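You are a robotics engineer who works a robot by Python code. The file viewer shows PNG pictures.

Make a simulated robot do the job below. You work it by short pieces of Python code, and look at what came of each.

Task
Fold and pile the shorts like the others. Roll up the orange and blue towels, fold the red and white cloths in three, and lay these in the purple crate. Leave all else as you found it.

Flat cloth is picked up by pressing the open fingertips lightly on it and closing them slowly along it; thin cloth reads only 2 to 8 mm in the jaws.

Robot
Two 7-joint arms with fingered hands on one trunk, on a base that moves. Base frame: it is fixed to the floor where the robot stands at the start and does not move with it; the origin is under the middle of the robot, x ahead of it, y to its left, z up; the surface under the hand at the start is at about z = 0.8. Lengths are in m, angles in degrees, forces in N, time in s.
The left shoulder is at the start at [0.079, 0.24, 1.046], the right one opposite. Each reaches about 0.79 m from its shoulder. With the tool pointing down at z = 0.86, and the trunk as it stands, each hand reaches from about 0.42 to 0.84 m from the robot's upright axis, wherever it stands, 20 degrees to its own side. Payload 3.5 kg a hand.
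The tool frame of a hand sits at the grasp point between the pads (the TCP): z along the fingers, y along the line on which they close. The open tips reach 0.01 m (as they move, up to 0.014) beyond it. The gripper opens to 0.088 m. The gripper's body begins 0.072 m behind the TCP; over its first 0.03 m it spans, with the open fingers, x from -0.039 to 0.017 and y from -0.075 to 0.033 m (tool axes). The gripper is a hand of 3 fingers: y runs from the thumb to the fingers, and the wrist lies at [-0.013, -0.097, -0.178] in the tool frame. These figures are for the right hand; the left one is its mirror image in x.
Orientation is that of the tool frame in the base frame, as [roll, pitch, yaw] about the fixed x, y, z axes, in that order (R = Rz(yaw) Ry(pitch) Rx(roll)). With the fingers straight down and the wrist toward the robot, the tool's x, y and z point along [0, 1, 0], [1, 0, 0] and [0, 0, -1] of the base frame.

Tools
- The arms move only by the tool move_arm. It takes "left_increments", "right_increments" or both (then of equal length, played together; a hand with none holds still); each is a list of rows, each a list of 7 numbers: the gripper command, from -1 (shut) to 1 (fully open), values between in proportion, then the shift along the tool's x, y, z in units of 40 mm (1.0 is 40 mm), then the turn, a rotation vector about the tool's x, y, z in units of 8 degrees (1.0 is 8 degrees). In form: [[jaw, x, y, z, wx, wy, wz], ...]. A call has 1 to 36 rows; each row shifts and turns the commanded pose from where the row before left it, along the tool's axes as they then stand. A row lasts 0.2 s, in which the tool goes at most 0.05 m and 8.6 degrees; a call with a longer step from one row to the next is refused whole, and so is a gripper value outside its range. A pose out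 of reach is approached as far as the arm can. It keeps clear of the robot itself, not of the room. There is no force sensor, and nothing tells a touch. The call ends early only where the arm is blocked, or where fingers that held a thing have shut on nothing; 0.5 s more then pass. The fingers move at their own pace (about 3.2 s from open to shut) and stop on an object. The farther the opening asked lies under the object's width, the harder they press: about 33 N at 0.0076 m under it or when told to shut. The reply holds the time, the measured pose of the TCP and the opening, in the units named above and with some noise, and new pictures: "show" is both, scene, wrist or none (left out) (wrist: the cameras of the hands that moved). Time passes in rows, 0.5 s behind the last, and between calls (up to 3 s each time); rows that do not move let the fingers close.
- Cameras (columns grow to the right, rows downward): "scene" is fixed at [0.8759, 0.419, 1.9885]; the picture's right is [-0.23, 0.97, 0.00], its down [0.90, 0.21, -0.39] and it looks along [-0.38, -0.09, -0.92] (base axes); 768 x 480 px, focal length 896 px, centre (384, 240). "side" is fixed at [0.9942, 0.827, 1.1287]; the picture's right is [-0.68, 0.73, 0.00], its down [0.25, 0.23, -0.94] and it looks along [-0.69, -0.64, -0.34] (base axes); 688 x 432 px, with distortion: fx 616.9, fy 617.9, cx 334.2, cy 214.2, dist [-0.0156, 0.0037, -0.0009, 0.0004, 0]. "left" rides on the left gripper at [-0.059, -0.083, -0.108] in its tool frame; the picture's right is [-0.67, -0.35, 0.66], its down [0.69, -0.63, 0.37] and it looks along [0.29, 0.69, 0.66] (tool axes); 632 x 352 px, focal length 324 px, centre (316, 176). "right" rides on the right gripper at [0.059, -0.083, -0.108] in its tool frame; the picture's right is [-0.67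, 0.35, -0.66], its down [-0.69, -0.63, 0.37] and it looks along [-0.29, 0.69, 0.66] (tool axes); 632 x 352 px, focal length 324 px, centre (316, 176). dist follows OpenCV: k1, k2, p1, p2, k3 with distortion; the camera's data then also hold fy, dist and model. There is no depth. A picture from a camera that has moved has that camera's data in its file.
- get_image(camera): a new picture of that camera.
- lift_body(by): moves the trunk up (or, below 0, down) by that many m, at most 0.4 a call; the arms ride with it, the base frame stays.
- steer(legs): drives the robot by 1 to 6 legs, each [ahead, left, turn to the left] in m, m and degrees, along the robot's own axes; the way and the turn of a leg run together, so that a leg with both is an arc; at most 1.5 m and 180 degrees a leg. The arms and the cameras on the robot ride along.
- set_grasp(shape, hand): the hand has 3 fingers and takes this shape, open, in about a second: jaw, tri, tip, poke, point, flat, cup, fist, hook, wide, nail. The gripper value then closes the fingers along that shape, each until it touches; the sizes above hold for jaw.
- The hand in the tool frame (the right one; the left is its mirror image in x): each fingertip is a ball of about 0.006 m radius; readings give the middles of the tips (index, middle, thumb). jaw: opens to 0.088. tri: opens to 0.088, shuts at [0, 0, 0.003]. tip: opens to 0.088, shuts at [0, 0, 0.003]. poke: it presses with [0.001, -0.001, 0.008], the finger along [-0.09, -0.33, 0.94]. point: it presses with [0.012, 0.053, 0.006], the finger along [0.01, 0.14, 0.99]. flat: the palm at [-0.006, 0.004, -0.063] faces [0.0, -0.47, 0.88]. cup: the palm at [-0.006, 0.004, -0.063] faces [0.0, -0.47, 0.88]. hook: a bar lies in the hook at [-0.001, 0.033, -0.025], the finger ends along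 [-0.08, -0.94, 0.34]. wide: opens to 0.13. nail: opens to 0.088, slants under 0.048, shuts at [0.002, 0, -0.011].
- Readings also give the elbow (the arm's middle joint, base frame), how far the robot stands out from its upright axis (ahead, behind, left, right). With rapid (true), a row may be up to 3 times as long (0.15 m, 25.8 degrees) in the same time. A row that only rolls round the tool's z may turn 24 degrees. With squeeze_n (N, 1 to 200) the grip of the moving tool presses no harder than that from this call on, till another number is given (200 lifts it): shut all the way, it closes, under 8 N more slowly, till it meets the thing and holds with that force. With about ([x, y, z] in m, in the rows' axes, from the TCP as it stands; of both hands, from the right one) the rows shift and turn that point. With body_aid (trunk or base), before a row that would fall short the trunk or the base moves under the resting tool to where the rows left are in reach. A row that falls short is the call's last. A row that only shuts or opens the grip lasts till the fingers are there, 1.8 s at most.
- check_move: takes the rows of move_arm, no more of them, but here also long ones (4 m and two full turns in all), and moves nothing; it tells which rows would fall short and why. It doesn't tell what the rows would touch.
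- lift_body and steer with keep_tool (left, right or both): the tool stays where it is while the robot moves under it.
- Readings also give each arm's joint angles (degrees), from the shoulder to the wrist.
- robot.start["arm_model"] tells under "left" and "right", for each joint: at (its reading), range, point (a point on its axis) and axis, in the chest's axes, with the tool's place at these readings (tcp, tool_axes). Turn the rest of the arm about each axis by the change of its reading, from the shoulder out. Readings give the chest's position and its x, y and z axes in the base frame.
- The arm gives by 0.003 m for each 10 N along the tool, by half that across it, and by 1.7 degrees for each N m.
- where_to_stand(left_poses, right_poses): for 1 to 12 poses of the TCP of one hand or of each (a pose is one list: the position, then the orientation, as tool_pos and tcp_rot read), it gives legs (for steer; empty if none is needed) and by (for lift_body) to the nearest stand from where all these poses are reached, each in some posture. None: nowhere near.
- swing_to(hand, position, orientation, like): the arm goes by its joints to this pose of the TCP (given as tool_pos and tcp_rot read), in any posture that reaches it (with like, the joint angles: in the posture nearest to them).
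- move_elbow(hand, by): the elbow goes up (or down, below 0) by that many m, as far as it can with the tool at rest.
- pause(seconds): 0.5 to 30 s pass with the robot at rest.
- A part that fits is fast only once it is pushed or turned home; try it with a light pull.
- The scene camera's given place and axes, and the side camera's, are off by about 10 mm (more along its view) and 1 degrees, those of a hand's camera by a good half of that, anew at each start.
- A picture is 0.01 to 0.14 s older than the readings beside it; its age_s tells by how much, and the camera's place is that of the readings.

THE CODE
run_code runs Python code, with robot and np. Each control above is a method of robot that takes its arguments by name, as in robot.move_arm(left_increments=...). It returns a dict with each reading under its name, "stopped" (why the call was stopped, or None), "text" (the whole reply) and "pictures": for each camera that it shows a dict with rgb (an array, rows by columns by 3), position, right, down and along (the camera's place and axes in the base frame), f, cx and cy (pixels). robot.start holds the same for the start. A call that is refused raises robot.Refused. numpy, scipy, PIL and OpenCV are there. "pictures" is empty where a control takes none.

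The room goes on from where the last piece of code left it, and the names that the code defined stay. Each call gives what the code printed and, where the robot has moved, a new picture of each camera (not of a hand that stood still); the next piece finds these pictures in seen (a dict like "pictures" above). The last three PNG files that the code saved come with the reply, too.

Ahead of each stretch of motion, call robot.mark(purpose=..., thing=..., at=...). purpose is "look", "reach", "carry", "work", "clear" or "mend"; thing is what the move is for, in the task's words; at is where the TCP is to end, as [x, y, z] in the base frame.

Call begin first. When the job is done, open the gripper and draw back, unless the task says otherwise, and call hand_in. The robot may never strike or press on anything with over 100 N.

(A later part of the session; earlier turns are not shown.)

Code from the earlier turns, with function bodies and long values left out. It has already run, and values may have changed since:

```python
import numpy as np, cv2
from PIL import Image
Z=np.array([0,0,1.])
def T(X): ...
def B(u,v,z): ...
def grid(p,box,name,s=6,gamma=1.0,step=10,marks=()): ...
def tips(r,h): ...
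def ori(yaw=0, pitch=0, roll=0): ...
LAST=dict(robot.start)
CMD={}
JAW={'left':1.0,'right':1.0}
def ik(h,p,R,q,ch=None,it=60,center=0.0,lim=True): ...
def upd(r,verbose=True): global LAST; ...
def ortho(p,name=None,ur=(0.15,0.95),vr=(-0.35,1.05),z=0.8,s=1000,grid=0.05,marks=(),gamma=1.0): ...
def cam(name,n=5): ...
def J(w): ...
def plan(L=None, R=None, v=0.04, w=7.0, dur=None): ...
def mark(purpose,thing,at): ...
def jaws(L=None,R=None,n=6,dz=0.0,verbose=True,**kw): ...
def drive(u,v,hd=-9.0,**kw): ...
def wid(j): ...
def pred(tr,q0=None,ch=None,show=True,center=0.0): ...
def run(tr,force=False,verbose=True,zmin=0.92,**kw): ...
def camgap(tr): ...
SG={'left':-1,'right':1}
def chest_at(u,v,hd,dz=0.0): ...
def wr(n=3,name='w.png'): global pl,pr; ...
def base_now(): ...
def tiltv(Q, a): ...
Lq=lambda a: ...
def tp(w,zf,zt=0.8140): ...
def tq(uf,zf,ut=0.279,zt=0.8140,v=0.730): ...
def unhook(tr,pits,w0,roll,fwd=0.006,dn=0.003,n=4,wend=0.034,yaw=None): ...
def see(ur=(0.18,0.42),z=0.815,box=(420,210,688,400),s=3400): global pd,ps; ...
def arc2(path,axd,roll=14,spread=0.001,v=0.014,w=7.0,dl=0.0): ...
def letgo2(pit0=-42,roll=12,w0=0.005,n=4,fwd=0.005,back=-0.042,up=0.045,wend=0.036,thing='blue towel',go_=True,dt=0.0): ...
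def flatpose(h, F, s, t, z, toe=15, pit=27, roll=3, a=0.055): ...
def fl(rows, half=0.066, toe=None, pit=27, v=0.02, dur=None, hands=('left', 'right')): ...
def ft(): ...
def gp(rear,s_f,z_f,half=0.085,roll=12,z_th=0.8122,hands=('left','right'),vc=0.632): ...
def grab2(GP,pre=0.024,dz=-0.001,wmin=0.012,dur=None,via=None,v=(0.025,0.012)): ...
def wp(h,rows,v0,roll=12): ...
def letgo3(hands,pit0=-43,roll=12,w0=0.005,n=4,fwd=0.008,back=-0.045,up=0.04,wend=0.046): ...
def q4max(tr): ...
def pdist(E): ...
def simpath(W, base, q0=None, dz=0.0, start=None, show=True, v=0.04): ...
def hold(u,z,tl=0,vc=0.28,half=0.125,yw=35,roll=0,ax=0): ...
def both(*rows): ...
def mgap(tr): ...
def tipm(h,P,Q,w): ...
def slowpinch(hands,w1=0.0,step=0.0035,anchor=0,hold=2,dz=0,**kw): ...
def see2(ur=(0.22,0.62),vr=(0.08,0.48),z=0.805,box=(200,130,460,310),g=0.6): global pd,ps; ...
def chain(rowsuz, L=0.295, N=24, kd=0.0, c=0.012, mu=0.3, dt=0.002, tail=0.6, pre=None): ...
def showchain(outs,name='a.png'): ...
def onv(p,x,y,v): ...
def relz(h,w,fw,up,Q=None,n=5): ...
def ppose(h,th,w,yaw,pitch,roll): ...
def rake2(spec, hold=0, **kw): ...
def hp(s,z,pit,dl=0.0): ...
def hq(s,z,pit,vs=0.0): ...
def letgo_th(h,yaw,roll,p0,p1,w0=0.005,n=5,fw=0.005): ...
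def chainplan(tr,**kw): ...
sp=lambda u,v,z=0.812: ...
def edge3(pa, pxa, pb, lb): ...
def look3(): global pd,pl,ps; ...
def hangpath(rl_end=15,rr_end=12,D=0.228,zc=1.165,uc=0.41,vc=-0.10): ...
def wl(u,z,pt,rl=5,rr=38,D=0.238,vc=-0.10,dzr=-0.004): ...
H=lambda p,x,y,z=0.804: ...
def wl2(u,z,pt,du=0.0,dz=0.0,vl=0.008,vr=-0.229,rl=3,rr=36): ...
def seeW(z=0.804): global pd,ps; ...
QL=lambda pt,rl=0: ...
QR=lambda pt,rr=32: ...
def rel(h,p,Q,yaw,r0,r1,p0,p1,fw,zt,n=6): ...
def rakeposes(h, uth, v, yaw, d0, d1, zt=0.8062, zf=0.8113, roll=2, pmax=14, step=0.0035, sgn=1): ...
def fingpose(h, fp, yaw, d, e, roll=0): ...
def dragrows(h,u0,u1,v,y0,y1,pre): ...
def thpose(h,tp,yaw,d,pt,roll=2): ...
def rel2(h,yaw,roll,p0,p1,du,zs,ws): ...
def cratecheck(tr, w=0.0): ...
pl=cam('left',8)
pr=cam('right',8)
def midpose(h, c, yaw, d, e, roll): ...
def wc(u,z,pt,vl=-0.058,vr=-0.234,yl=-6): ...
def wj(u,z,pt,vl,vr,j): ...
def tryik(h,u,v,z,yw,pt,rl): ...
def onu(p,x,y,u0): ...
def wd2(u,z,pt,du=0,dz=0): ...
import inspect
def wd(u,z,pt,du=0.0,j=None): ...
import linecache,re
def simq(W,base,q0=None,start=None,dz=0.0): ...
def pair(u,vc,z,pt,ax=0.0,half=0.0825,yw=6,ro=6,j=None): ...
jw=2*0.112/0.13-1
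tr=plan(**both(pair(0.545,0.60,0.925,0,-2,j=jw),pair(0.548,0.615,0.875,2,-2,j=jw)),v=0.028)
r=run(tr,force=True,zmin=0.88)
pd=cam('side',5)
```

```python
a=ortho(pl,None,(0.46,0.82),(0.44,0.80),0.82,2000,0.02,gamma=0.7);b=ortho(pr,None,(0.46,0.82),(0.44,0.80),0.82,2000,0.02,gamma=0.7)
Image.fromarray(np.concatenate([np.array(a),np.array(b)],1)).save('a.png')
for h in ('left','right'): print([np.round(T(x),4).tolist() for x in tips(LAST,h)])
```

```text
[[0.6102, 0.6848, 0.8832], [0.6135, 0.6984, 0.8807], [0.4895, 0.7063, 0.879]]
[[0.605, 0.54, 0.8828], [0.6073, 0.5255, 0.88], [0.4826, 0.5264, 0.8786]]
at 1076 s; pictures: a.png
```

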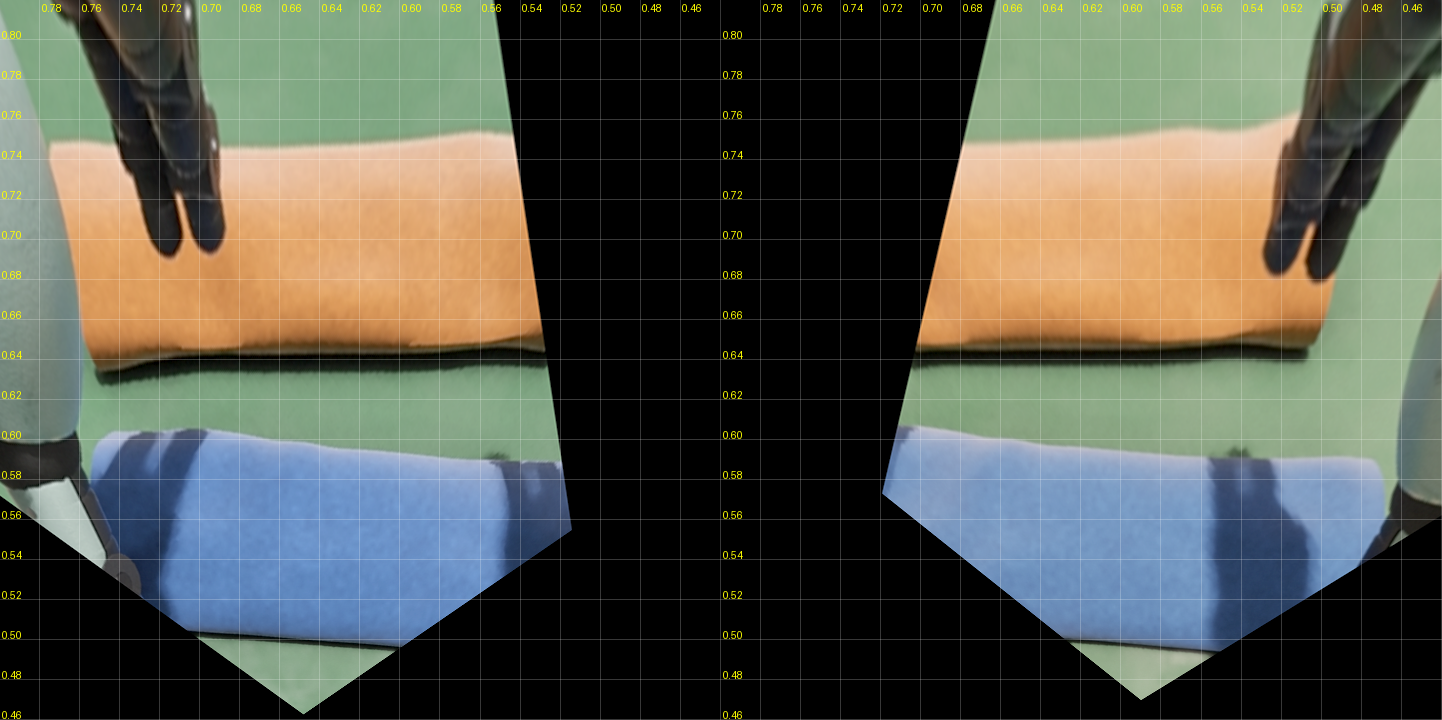

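```python
JW=lambda w:2*w/0.13-1
zt=lambda w:np.interp(w,[0,0.06,0.088,0.112,0.128],[0.003,0.004,0.0015,-0.0054,-0.011])
def wpose(h,uc,v,zth,w,pt,ax,yw=6,ro=6):
    Q=ori(ax+SG[h]*yw,pt,SG[h]*ro);t=Q@np.array([0,-w/2-0.006,zt(w)]);m=Q@np.array([0,0,zt(w)])
    p=B(uc,v,0)-m;p[2]=zth-t[2];return (p,Q,JW(w))
C={'left':(0.554,0.6975),'right':(0.5445,0.5325)};AXb=-2.5
g={h:wpose(h,*C[h],0.811,0.112,1.5,AXb) for h in C}
tr=plan(L=[(T(g['left'][0]),g['left'][1],JW(0.112))],R=[(T(g['right'][0]),g['right'][1],JW(0.112))],v=0.014)
ws=np.linspace(0.112,0.042,15)[1:]
for h in C:
    tr[h]=list(tr[h])+[wpose(h,*C[h],0.811,w,1.5+6.5*((0.112-w)/0.07)**2,AXb)[:2]+(JW(max(w-0.004,0.042)),) for w in ws]
    tr[h]+=[tr[h][-1]]*2
print(len(tr['left']),mgap(tr),camgap(tr).min());pred(tr)
r=run(tr,force=True,zmin=0.875,squeeze_n=8)
for h in ('left','right'): print(h,r[h+'_width'],r[h+'_fingertips'])
wr();pd=cam('side',5);grid(pd,(200,200,600,432),'a.png',s=3.2,gamma=0.7,step=20)
```

```text
24 0.027990036761432784 0.08399003676143278
 pred left q [62, 34, -30, 87, 55, -82, 60] el end [0.22 0.92 0.9 ] min z 0.90 v 0.91..0.92 err 0.0002
 pred right q [78, 35, -57, 84, 56, -79, 86] el end [0.26 0.26 0.96] min z 0.96 v 0.26..0.27 err 0.0002
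t 1080.9 base [-0.1244  0.5817] -8.8 chest [-0.0734  0.5822  1.0597]
  left [0.5542 0.6979 0.819 ] err mm [ 0.6 -0.   0.6] 0.4 deg w 0.0304 tipz [0.8136 0.8115 0.8089] q [62, 34, -30, 87, 56, -82, 60] el [0.22 0.92 0.9 ]
  right [0.5438 0.5309 0.8185] err mm [-0.2 -1.2  0.1] 0.3 deg w 0.0749 tipz [0.8115 0.8137 0.8039] q [77, 36, -56, 86, 56, -79, 86] el [0.25 0.26 0.96]
left 0.0304 [[-0.0047, 0.0243, 0.0032], [0.0093, 0.0191, 0.0031], [-0.0016, -0.019, 0.0017]]
right 0.0749 [[0.0033, 0.0318, 0.0058], [-0.0088, 0.0407, 0.0035], [0.0013, -0.0317, 0.0044]]
at 1081 s; pictures: scene, right, left, side, w.png, a.png
```

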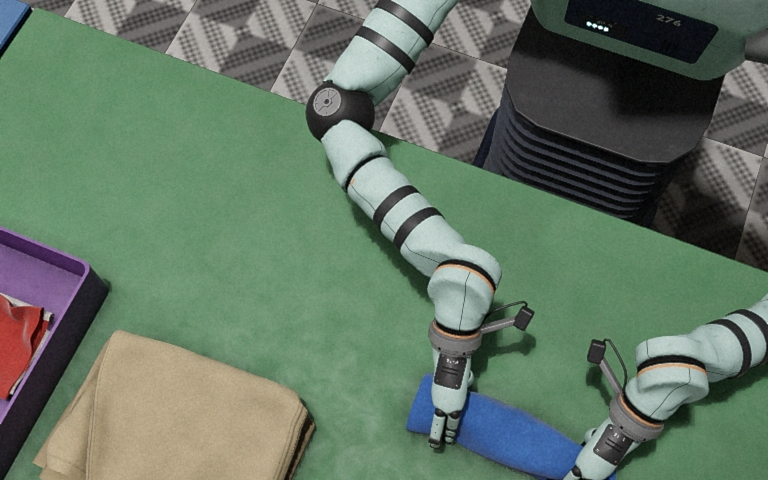

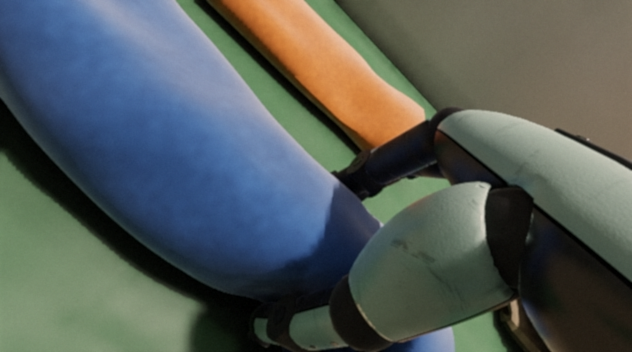

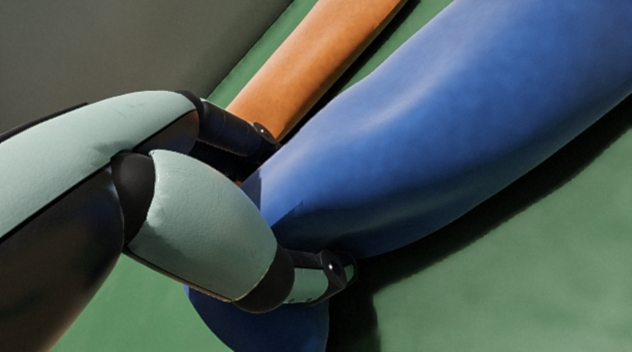

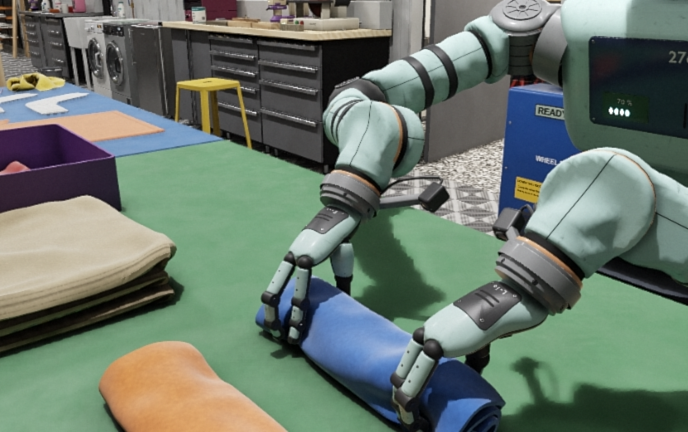

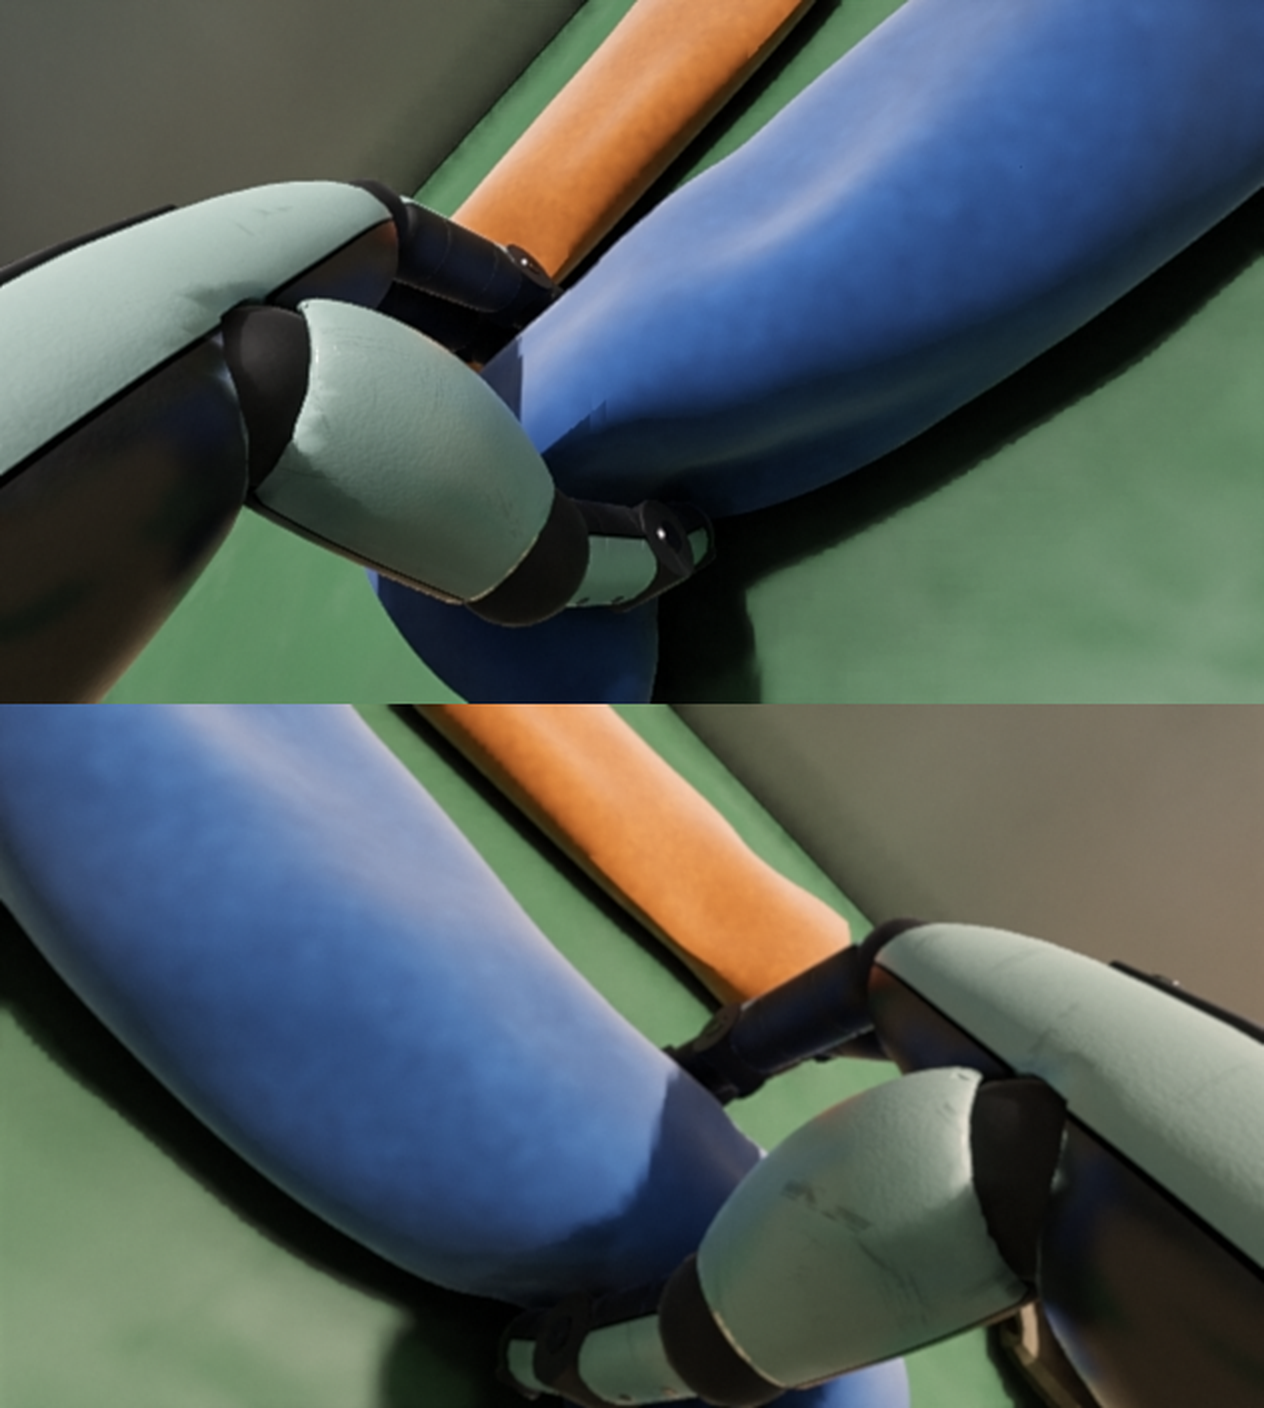

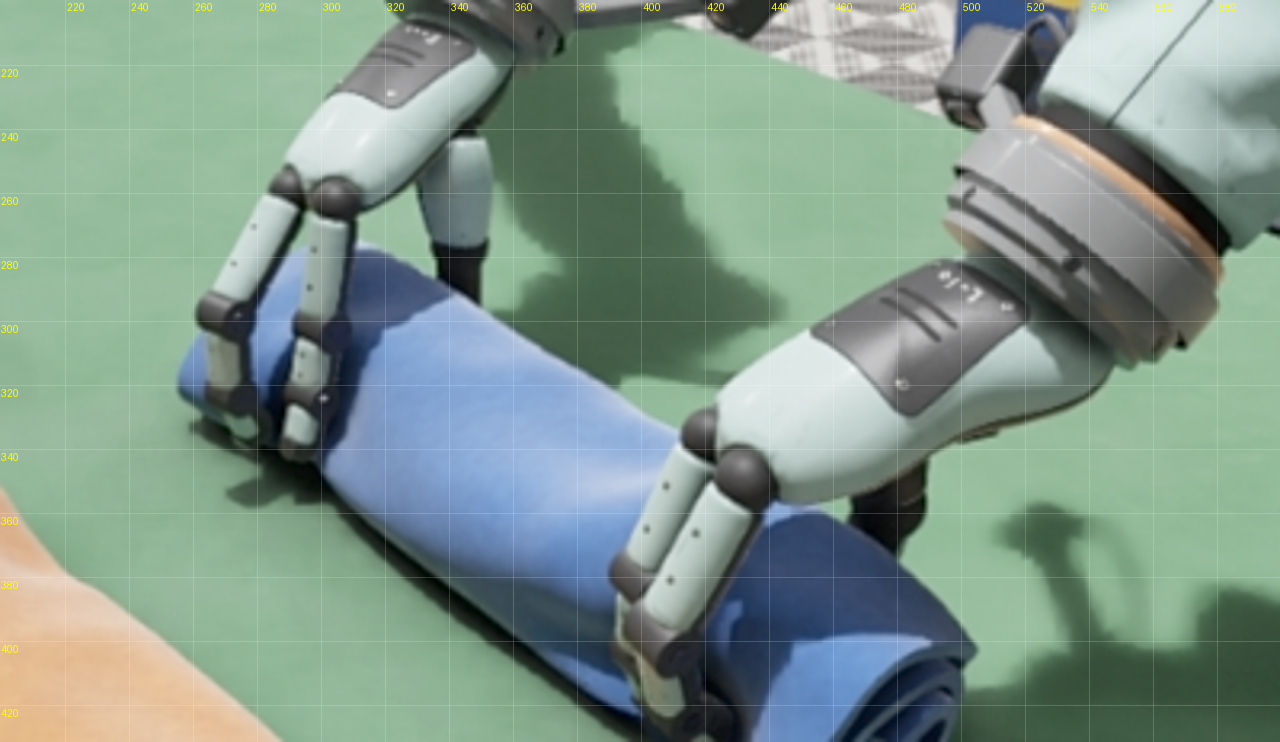

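```python
p,Q=CMD['right']
tr={'right':[(p+Z*0.001,Q,JW(0.03))]*5}
r=run(tr,force=True,zmin=0.875,squeeze_n=14)
for h in ('left','right'): print(h,r[h+'_width'],r[h+'_fingertips'])
print(r['text'][:600])
pd=cam('side',5);grid(pd,(200,200,600,432),'a.png',s=3.2,gamma=0.7,step=20)
```

```text
t 1082.5 base [-0.1244  0.5817] -8.8 chest [-0.0735  0.5822  1.0597]
  right [0.544  0.5311 0.8193] err mm [-0.1 -1.  -0.1] 0.3 deg w 0.0208 tipz [0.8126 0.812  0.8103] q [77, 36, -56, 86, 56, -79, 86] el [0.25 0.26 0.96]
left 0.0294 [[-0.0049, 0.0252, 0.0032], [0.0093, 0.0191, 0.0031], [-0.001, -0.0201, 0.0032]]
right 0.0208 [[0.0042, 0.0156, 0.0034], [-0.0086, 0.0169, 0.0028], [0.0012, -0.0135, 0.0013]]
clock: 1082.5
left_tool_pos: [0.6501, 0.6095, 0.819]
left_tcp_rot: [172.2, 6.1, 72.0]
left_width: 0.0294
left_shape: wide
left_fingertips: [[-0.0049, 0.0252, 0.0032], [0.0093, 0.0191, 0.0031], [-0.001, -0.0201, 0.0032]]
left_joint angles: [61.7, 33.6, -29.7, 87.0, 55.5, -82.5, 60.0]
left_elbow: [0.353, 0.877, 0.901]
right_tool_pos: [0.6157, 0.4459, 0.8193]
right_tcp_rot: [172.0, -6.2, 86.1]
right_width: 0.0208
right_shape: wide
right_fingertips: [[0.0042, 0.0156, 0.0034], [-0.0086, 0.0169, 0.0028], [0.0012, -0.0135, 0.0013]]
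right_joint angles: [77.1, 35.7, -55.6, 85.5, 56.1, -79.1, 85.7]
righ
at 1083 s; pictures: scene, right, side, a.png
```

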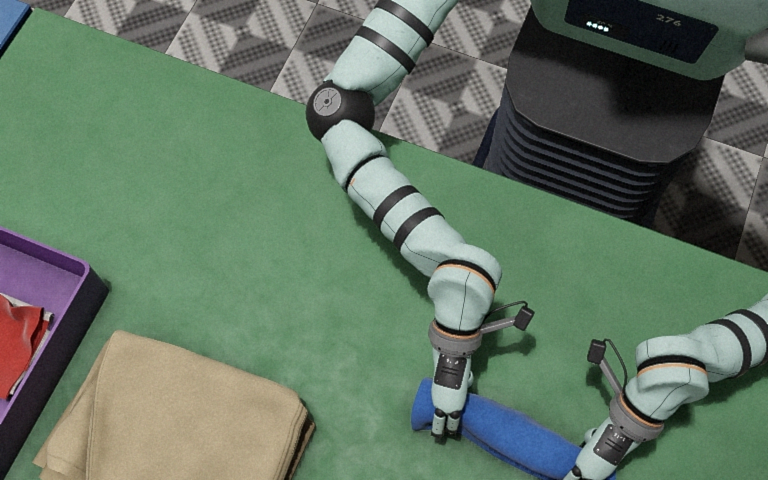

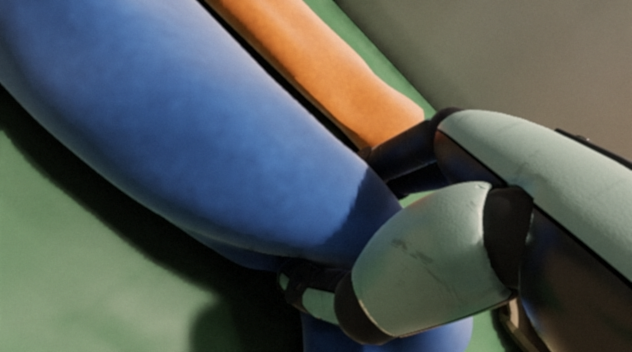

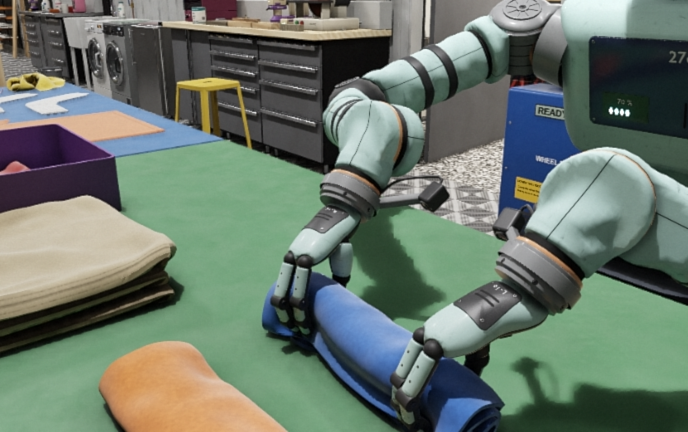

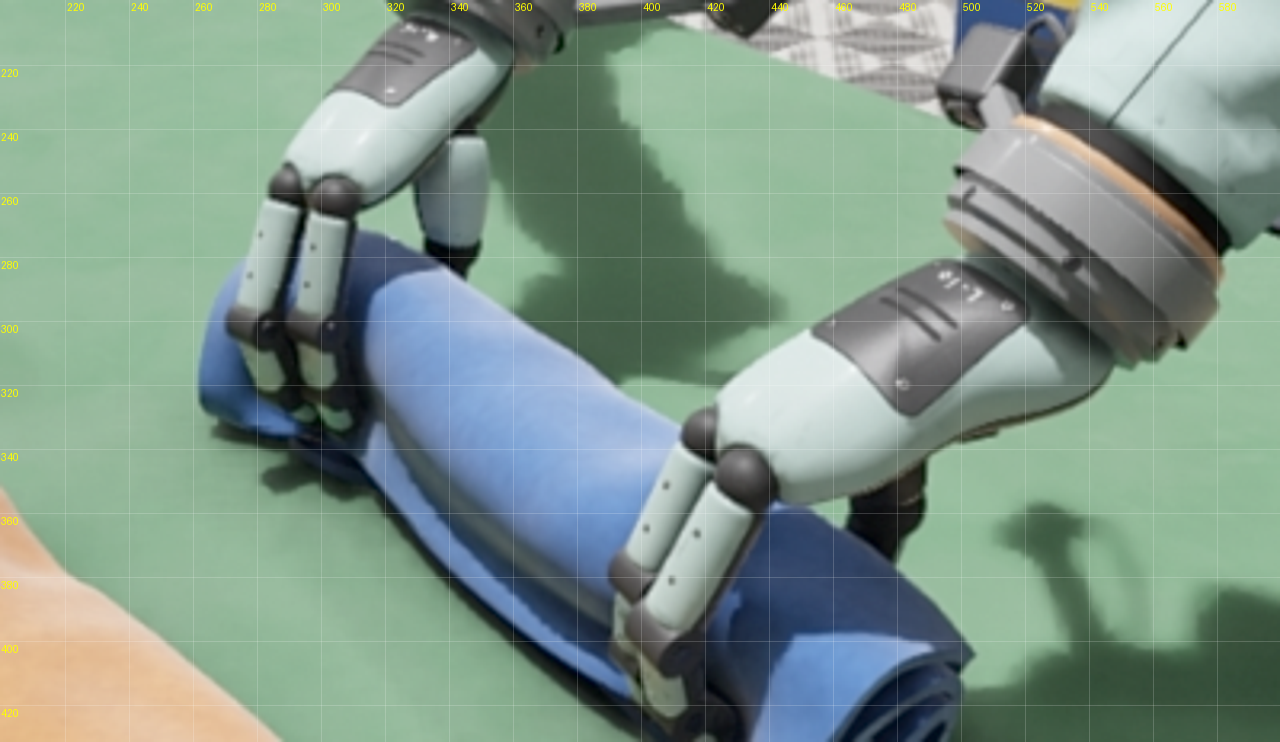

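```python
mark('carry','blue towel',(0.82,-0.146,0.83))
tr=plan(**both(pair(0.549,0.615,0.85,10,-2.5),pair(0.549,0.605,0.915,16,-2.0)),v=0.012)
print(len(tr['left']),mgap(tr),camgap(tr).min())
r=run(tr,force=True,zmin=0.875)
wr();pd=cam('side',6);grid(pd,(220,120,560,400),'a.png',s=3.8,gamma=0.7,step=20)
```

```text
11 0.03237336748981176 0.08837336748981178
t 1085.2 base [-0.1244  0.5817] -8.8 chest [-0.0732  0.5821  1.0598]
  left [0.5519 0.6878 0.9147] err mm [ 0.1  0.4 -0.3] 0.3 deg w 0.0285 tipz [0.9132 0.9103 0.9003] q [67, 35, -26, 96, 57, -91, 67] el [0.24 0.92 0.93]
  right [0.5458 0.5214 0.9145] err mm [-0.3 -1.1 -0.5] 0.1 deg w 0.0179 tipz [0.9098 0.9091 0.9016] q [82, 41, -52, 94, 59, -85, 88] el [0.26 0.24 1.  ]
at 1085 s; pictures: scene, right, left, side, w.png, a.png
```

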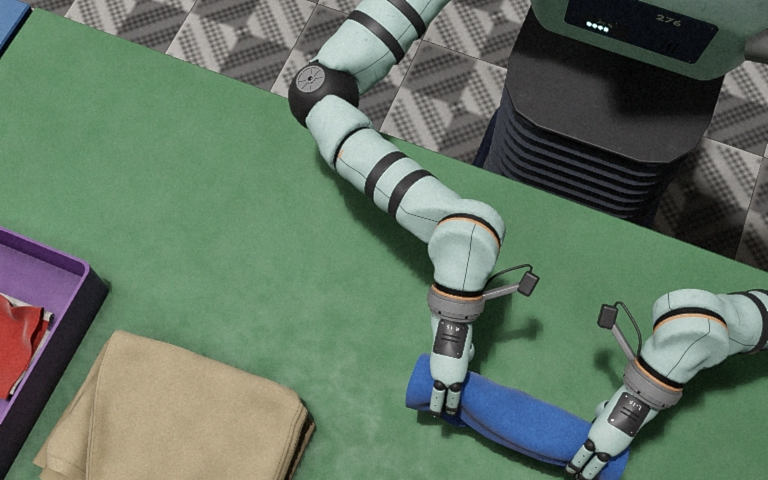

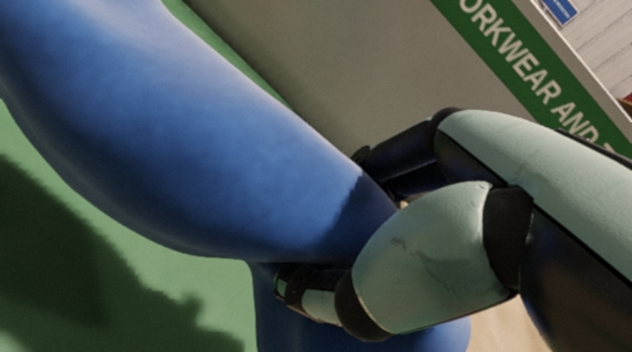

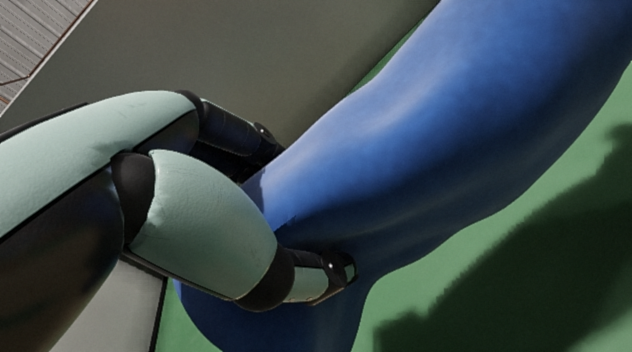

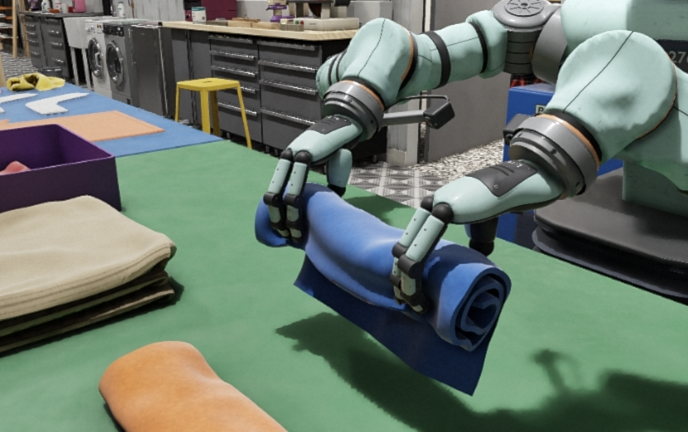

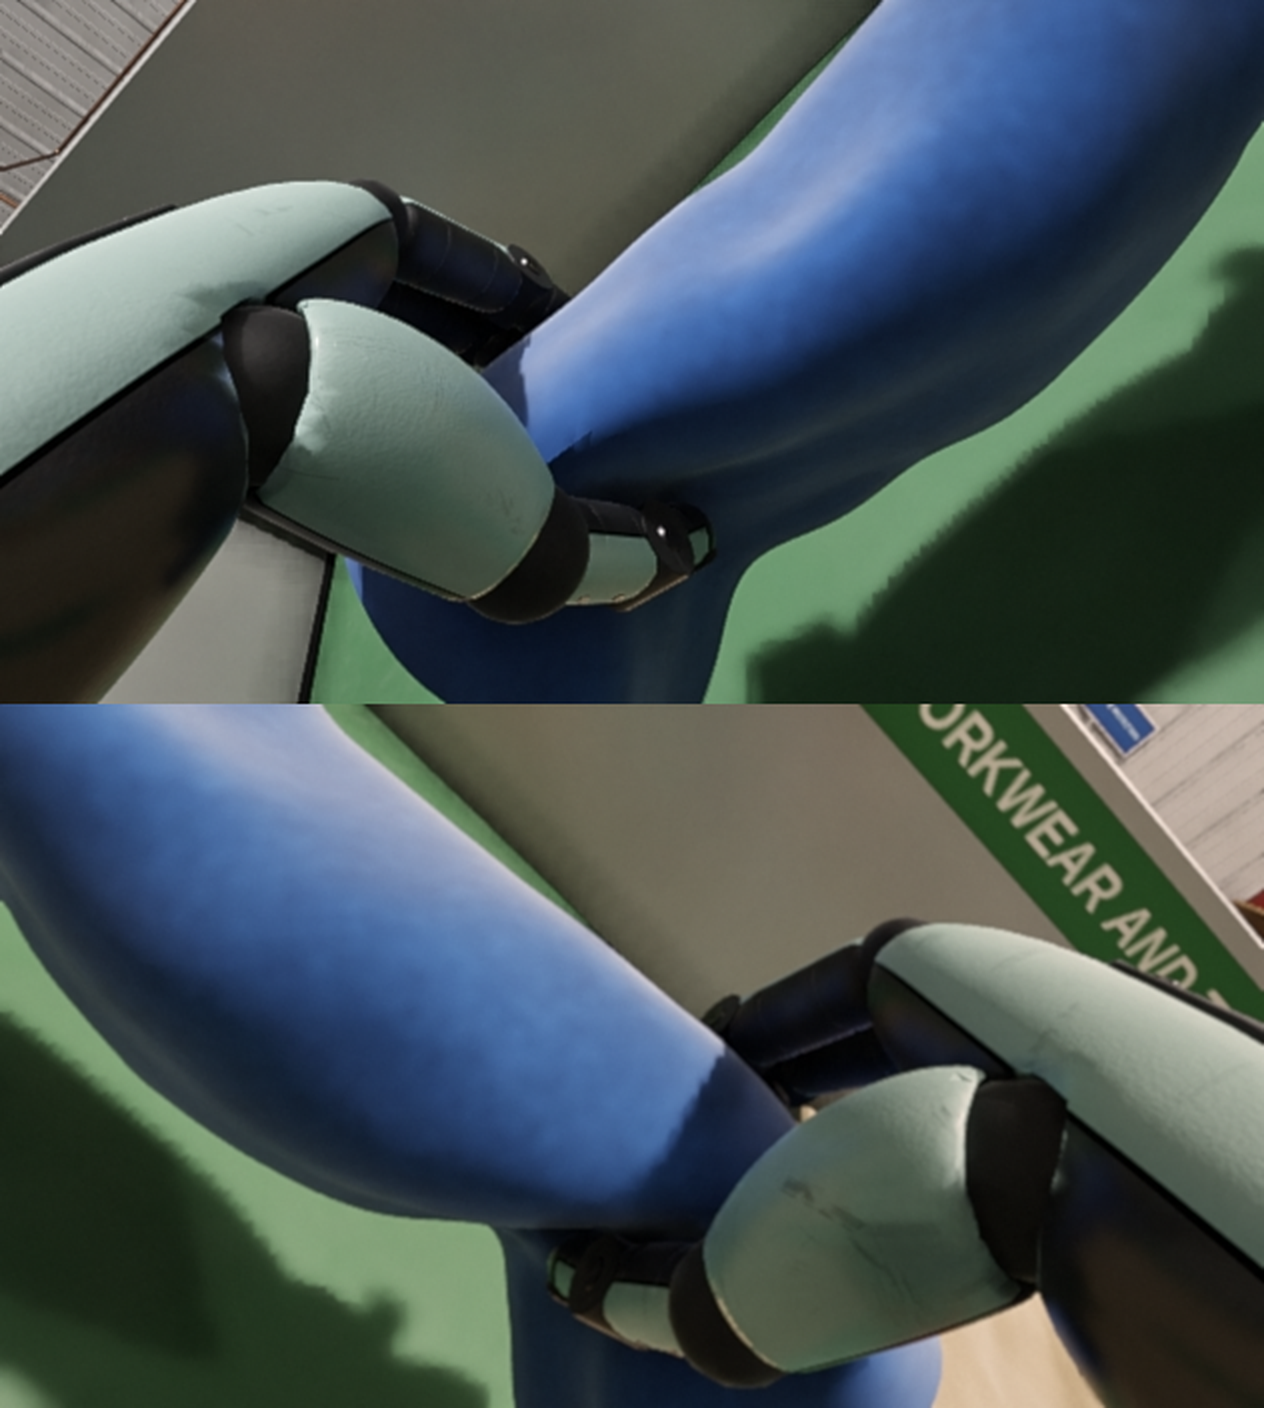

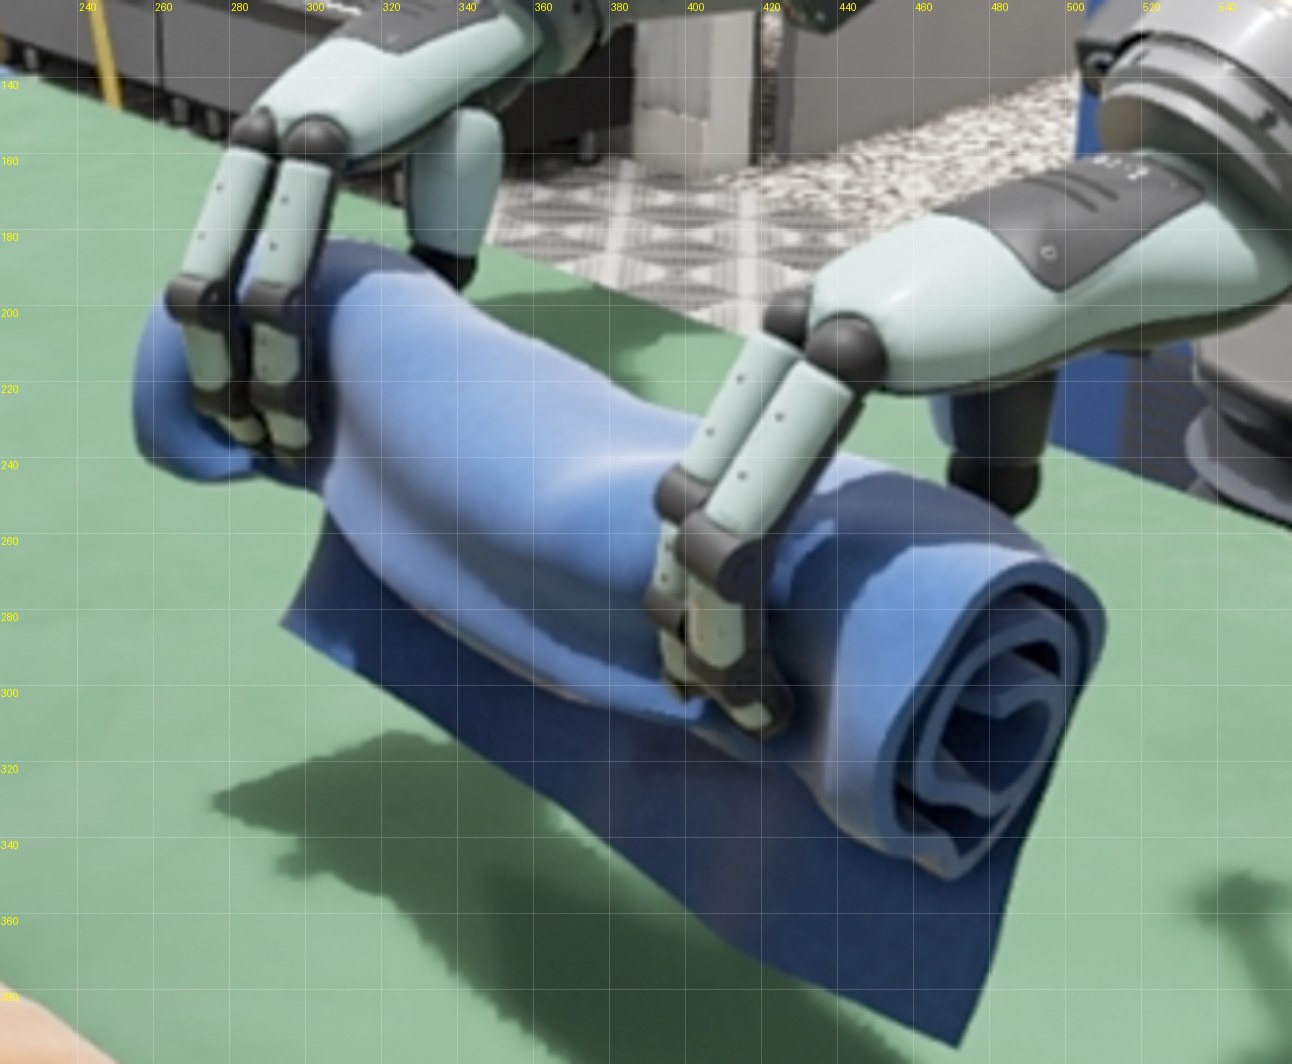

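```python
for nm,x,y,v in (('tailL',472,395,0.741),('tailR',293,284,0.472),('bottom',471,351,0.741),('top',493,267,0.741),('rear',510,285,0.741),('front',449,322,0.741)): print(nm,onv(pd,x,y,v))
ps=cam('scene',4);print(H(ps,407,392,0.92),H(ps,420,356,0.93),H(ps,628,452,0.93))
base=(-0.005,-0.052,-10.8)
for ro,yw,half in ((2,6,0.0825),(0,6,0.0825),(4,3,0.0825),(0,8,0.0825)):
    P=lambda u,z,pt:pair(u,-0.146,z,pt,0,half,yw,ro)
    st={'left':P(0.66,1.0,18)[0][:2],'right':P(0.66,1.0,18)[1][:2]}
    q0={'left':[88,26,-32,73,70,-110,85],'right':[88,50,-47,85,80,-90,69]}
    print(ro,yw)
    tr,q=simq(both(P(0.75,0.96,24),P(0.822,0.895,30),P(0.825,0.872,28),P(0.805,0.845,24),P(0.795,0.825,20),P(0.815,0.822,22)),base,q0=q0,start=st)
    print(cratecheck(tr))
```

```text
tailL [0.5656 0.741  0.8623]
tailR [0.5306 0.472  0.8351]
bottom [0.5706 0.741  0.9001]
top [0.5542 0.741  0.9575]
rear [0.533  0.741  0.9376]
front [0.5954 0.741  0.9315]
[0.5621 0.4734 0.92  ] [0.5173 0.4727 0.93  ] [0.5351 0.7383 0.93  ]
2 6
   left q [95, 4, -53, 8, 39, -30, 50] q4 8..87 step 26 marg 6 el [0.39 0.07 1.01] minz 0.98 err 0.0036
   right q [85, 26, -52, 34, 54, -33, 35] q4 34..95 step 13 marg 32 el [ 0.38 -0.33  0.98] minz 0.97 err 0.0002
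   hgap 0.019 cam 0.075
   panel dist 0.816
{'left': (np.float64(0.0174), ('left', 8, 12)), 'right': (np.float64(0.0164), ('right', 8, 12))}
0 6
   left q [97, 3, -58, 6, 41, -30, 52] q4 6..86 step 27 marg 4 el [0.39 0.06 1.01] minz 0.98 err 0.0054
   right q [85, 26, -53, 35, 51, -34, 38] q4 35..95 step 13 marg 33 el [ 0.38 -0.33  0.98] minz 0.98 err 0.0002
   hgap 0.010 cam 0.066
   panel dist 0.819
{'left': (np.float64(0.0214), ('left', 8, 12)), 'right': (np.float64(0.0205), ('right', 8, 12))}
4 3
   left q [95, 4, -53, 8, 37, -31, 55] q4 8..87 step 26 marg 6 el [0.39 0.06 1.01] minz 0.98 err 0.0035
   right q [84, 26, -52, 35, 52, -34, 40] q4 35..95 step 13 marg 33 el [ 0.38 -0.33  0.98] minz 0.97 err 0.0002
   hgap 0.014 cam 0.070
   panel dist 0.817
{'left': (np.float64(0.0184), ('left', 8, 12)), 'right': (np.float64(0.0175), ('right', 8, 12))}
0 8
   left q [96, 4, -54, 8, 41, -30, 47] q4 8..87 step 27 marg 6 el [0.39 0.06 1.01] minz 0.98 err 0.0042
   right q [85, 26, -52, 34, 54, -33, 32] q4 34..95 step 14 marg 32 el [ 0.38 -0.33  0.98] minz 0.98 err 0.0002
   hgap 0.019 cam 0.075
   panel dist 0.816
{'left': (np.float64(0.0181), ('left', 8, 12)), 'right': (np.float64(0.0171), ('right', 8, 12))}
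at 1085 s; pictures: none, as the robot has not moved
```

```python
PB=lambda u,vc,z,pt,ax=0.0,j=None:pair(u,vc,z,pt,ax,0.083,6,2,j)
tr=plan(**both(PB(0.555,0.51,1.0,22,0.5)),v=0.022)
print(len(tr['left']),mgap(tr),camgap(tr).min());pred(tr)
r=run(tr,force=True,zmin=0.9)
drive(-0.010,-0.046,-10.8)
wr();pd=cam('side',5);grid(pd,(0,0,200,220),'a.png',s=5,gamma=0.7,step=20)
```

```text
10 0.020577151731600307 0.0765771517316003
 pred left q [82, 23, -31, 89, 50, -104, 79] el end [0.28 0.84 0.97] min z 0.93 v 0.84..0.92 err 0.0003
 pred right q [83, 56, -45, 99, 65, -81, 76] el end [0.23 0.18 1.04] min z 1.00 v 0.18..0.24 err 0.0002
t 1088.3 base [-0.1244  0.5817] -8.8 chest [-0.0733  0.5813  1.0598]
  left [0.5541 0.592  1.0001] err mm [-0.2 -1.   0.1] 0.2 deg w 0.0285 tipz [1.0009 0.9982 0.9836] q [82, 23, -31, 90, 50, -104, 79] el [0.27 0.83 0.97]
  right [0.5553 0.4259 0.9993] err mm [-0.4 -1.1 -0.7] 0.2 deg w 0.0176 tipz [0.9961 0.9962 0.985 ] q [83, 57, -46, 100, 66, -81, 77] el [0.23 0.17 1.04]
STOPPED stopped in leg 1: the robot was blocked (the scanner: something stands in the base's way); the commanded pose is now the measured one
t 1096.5 base [-0.0134 -0.0469] -11.2 chest [ 0.0369 -0.0488  1.0598]
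  left [ 0.6647 -0.0642  0.9999] err mm [0. 0. 0.] 0.0 deg w 0.0285 tipz [1.0007 0.998  0.9834] q [82, 23, -31, 90, 50, -104, 78] el [0.39 0.19 0.97]
  right [ 0.6584 -0.2304  0.9993] err mm [0. 0. 0.] 0.0 deg w 0.0176 tipz [0.9961 0.9962 0.985 ] q [83, 57, -46, 100, 66, -81, 77] el [ 0.32 -0.47  1.04]
at 1097 s; pictures: scene, right, left, side, w.png, a.png
```

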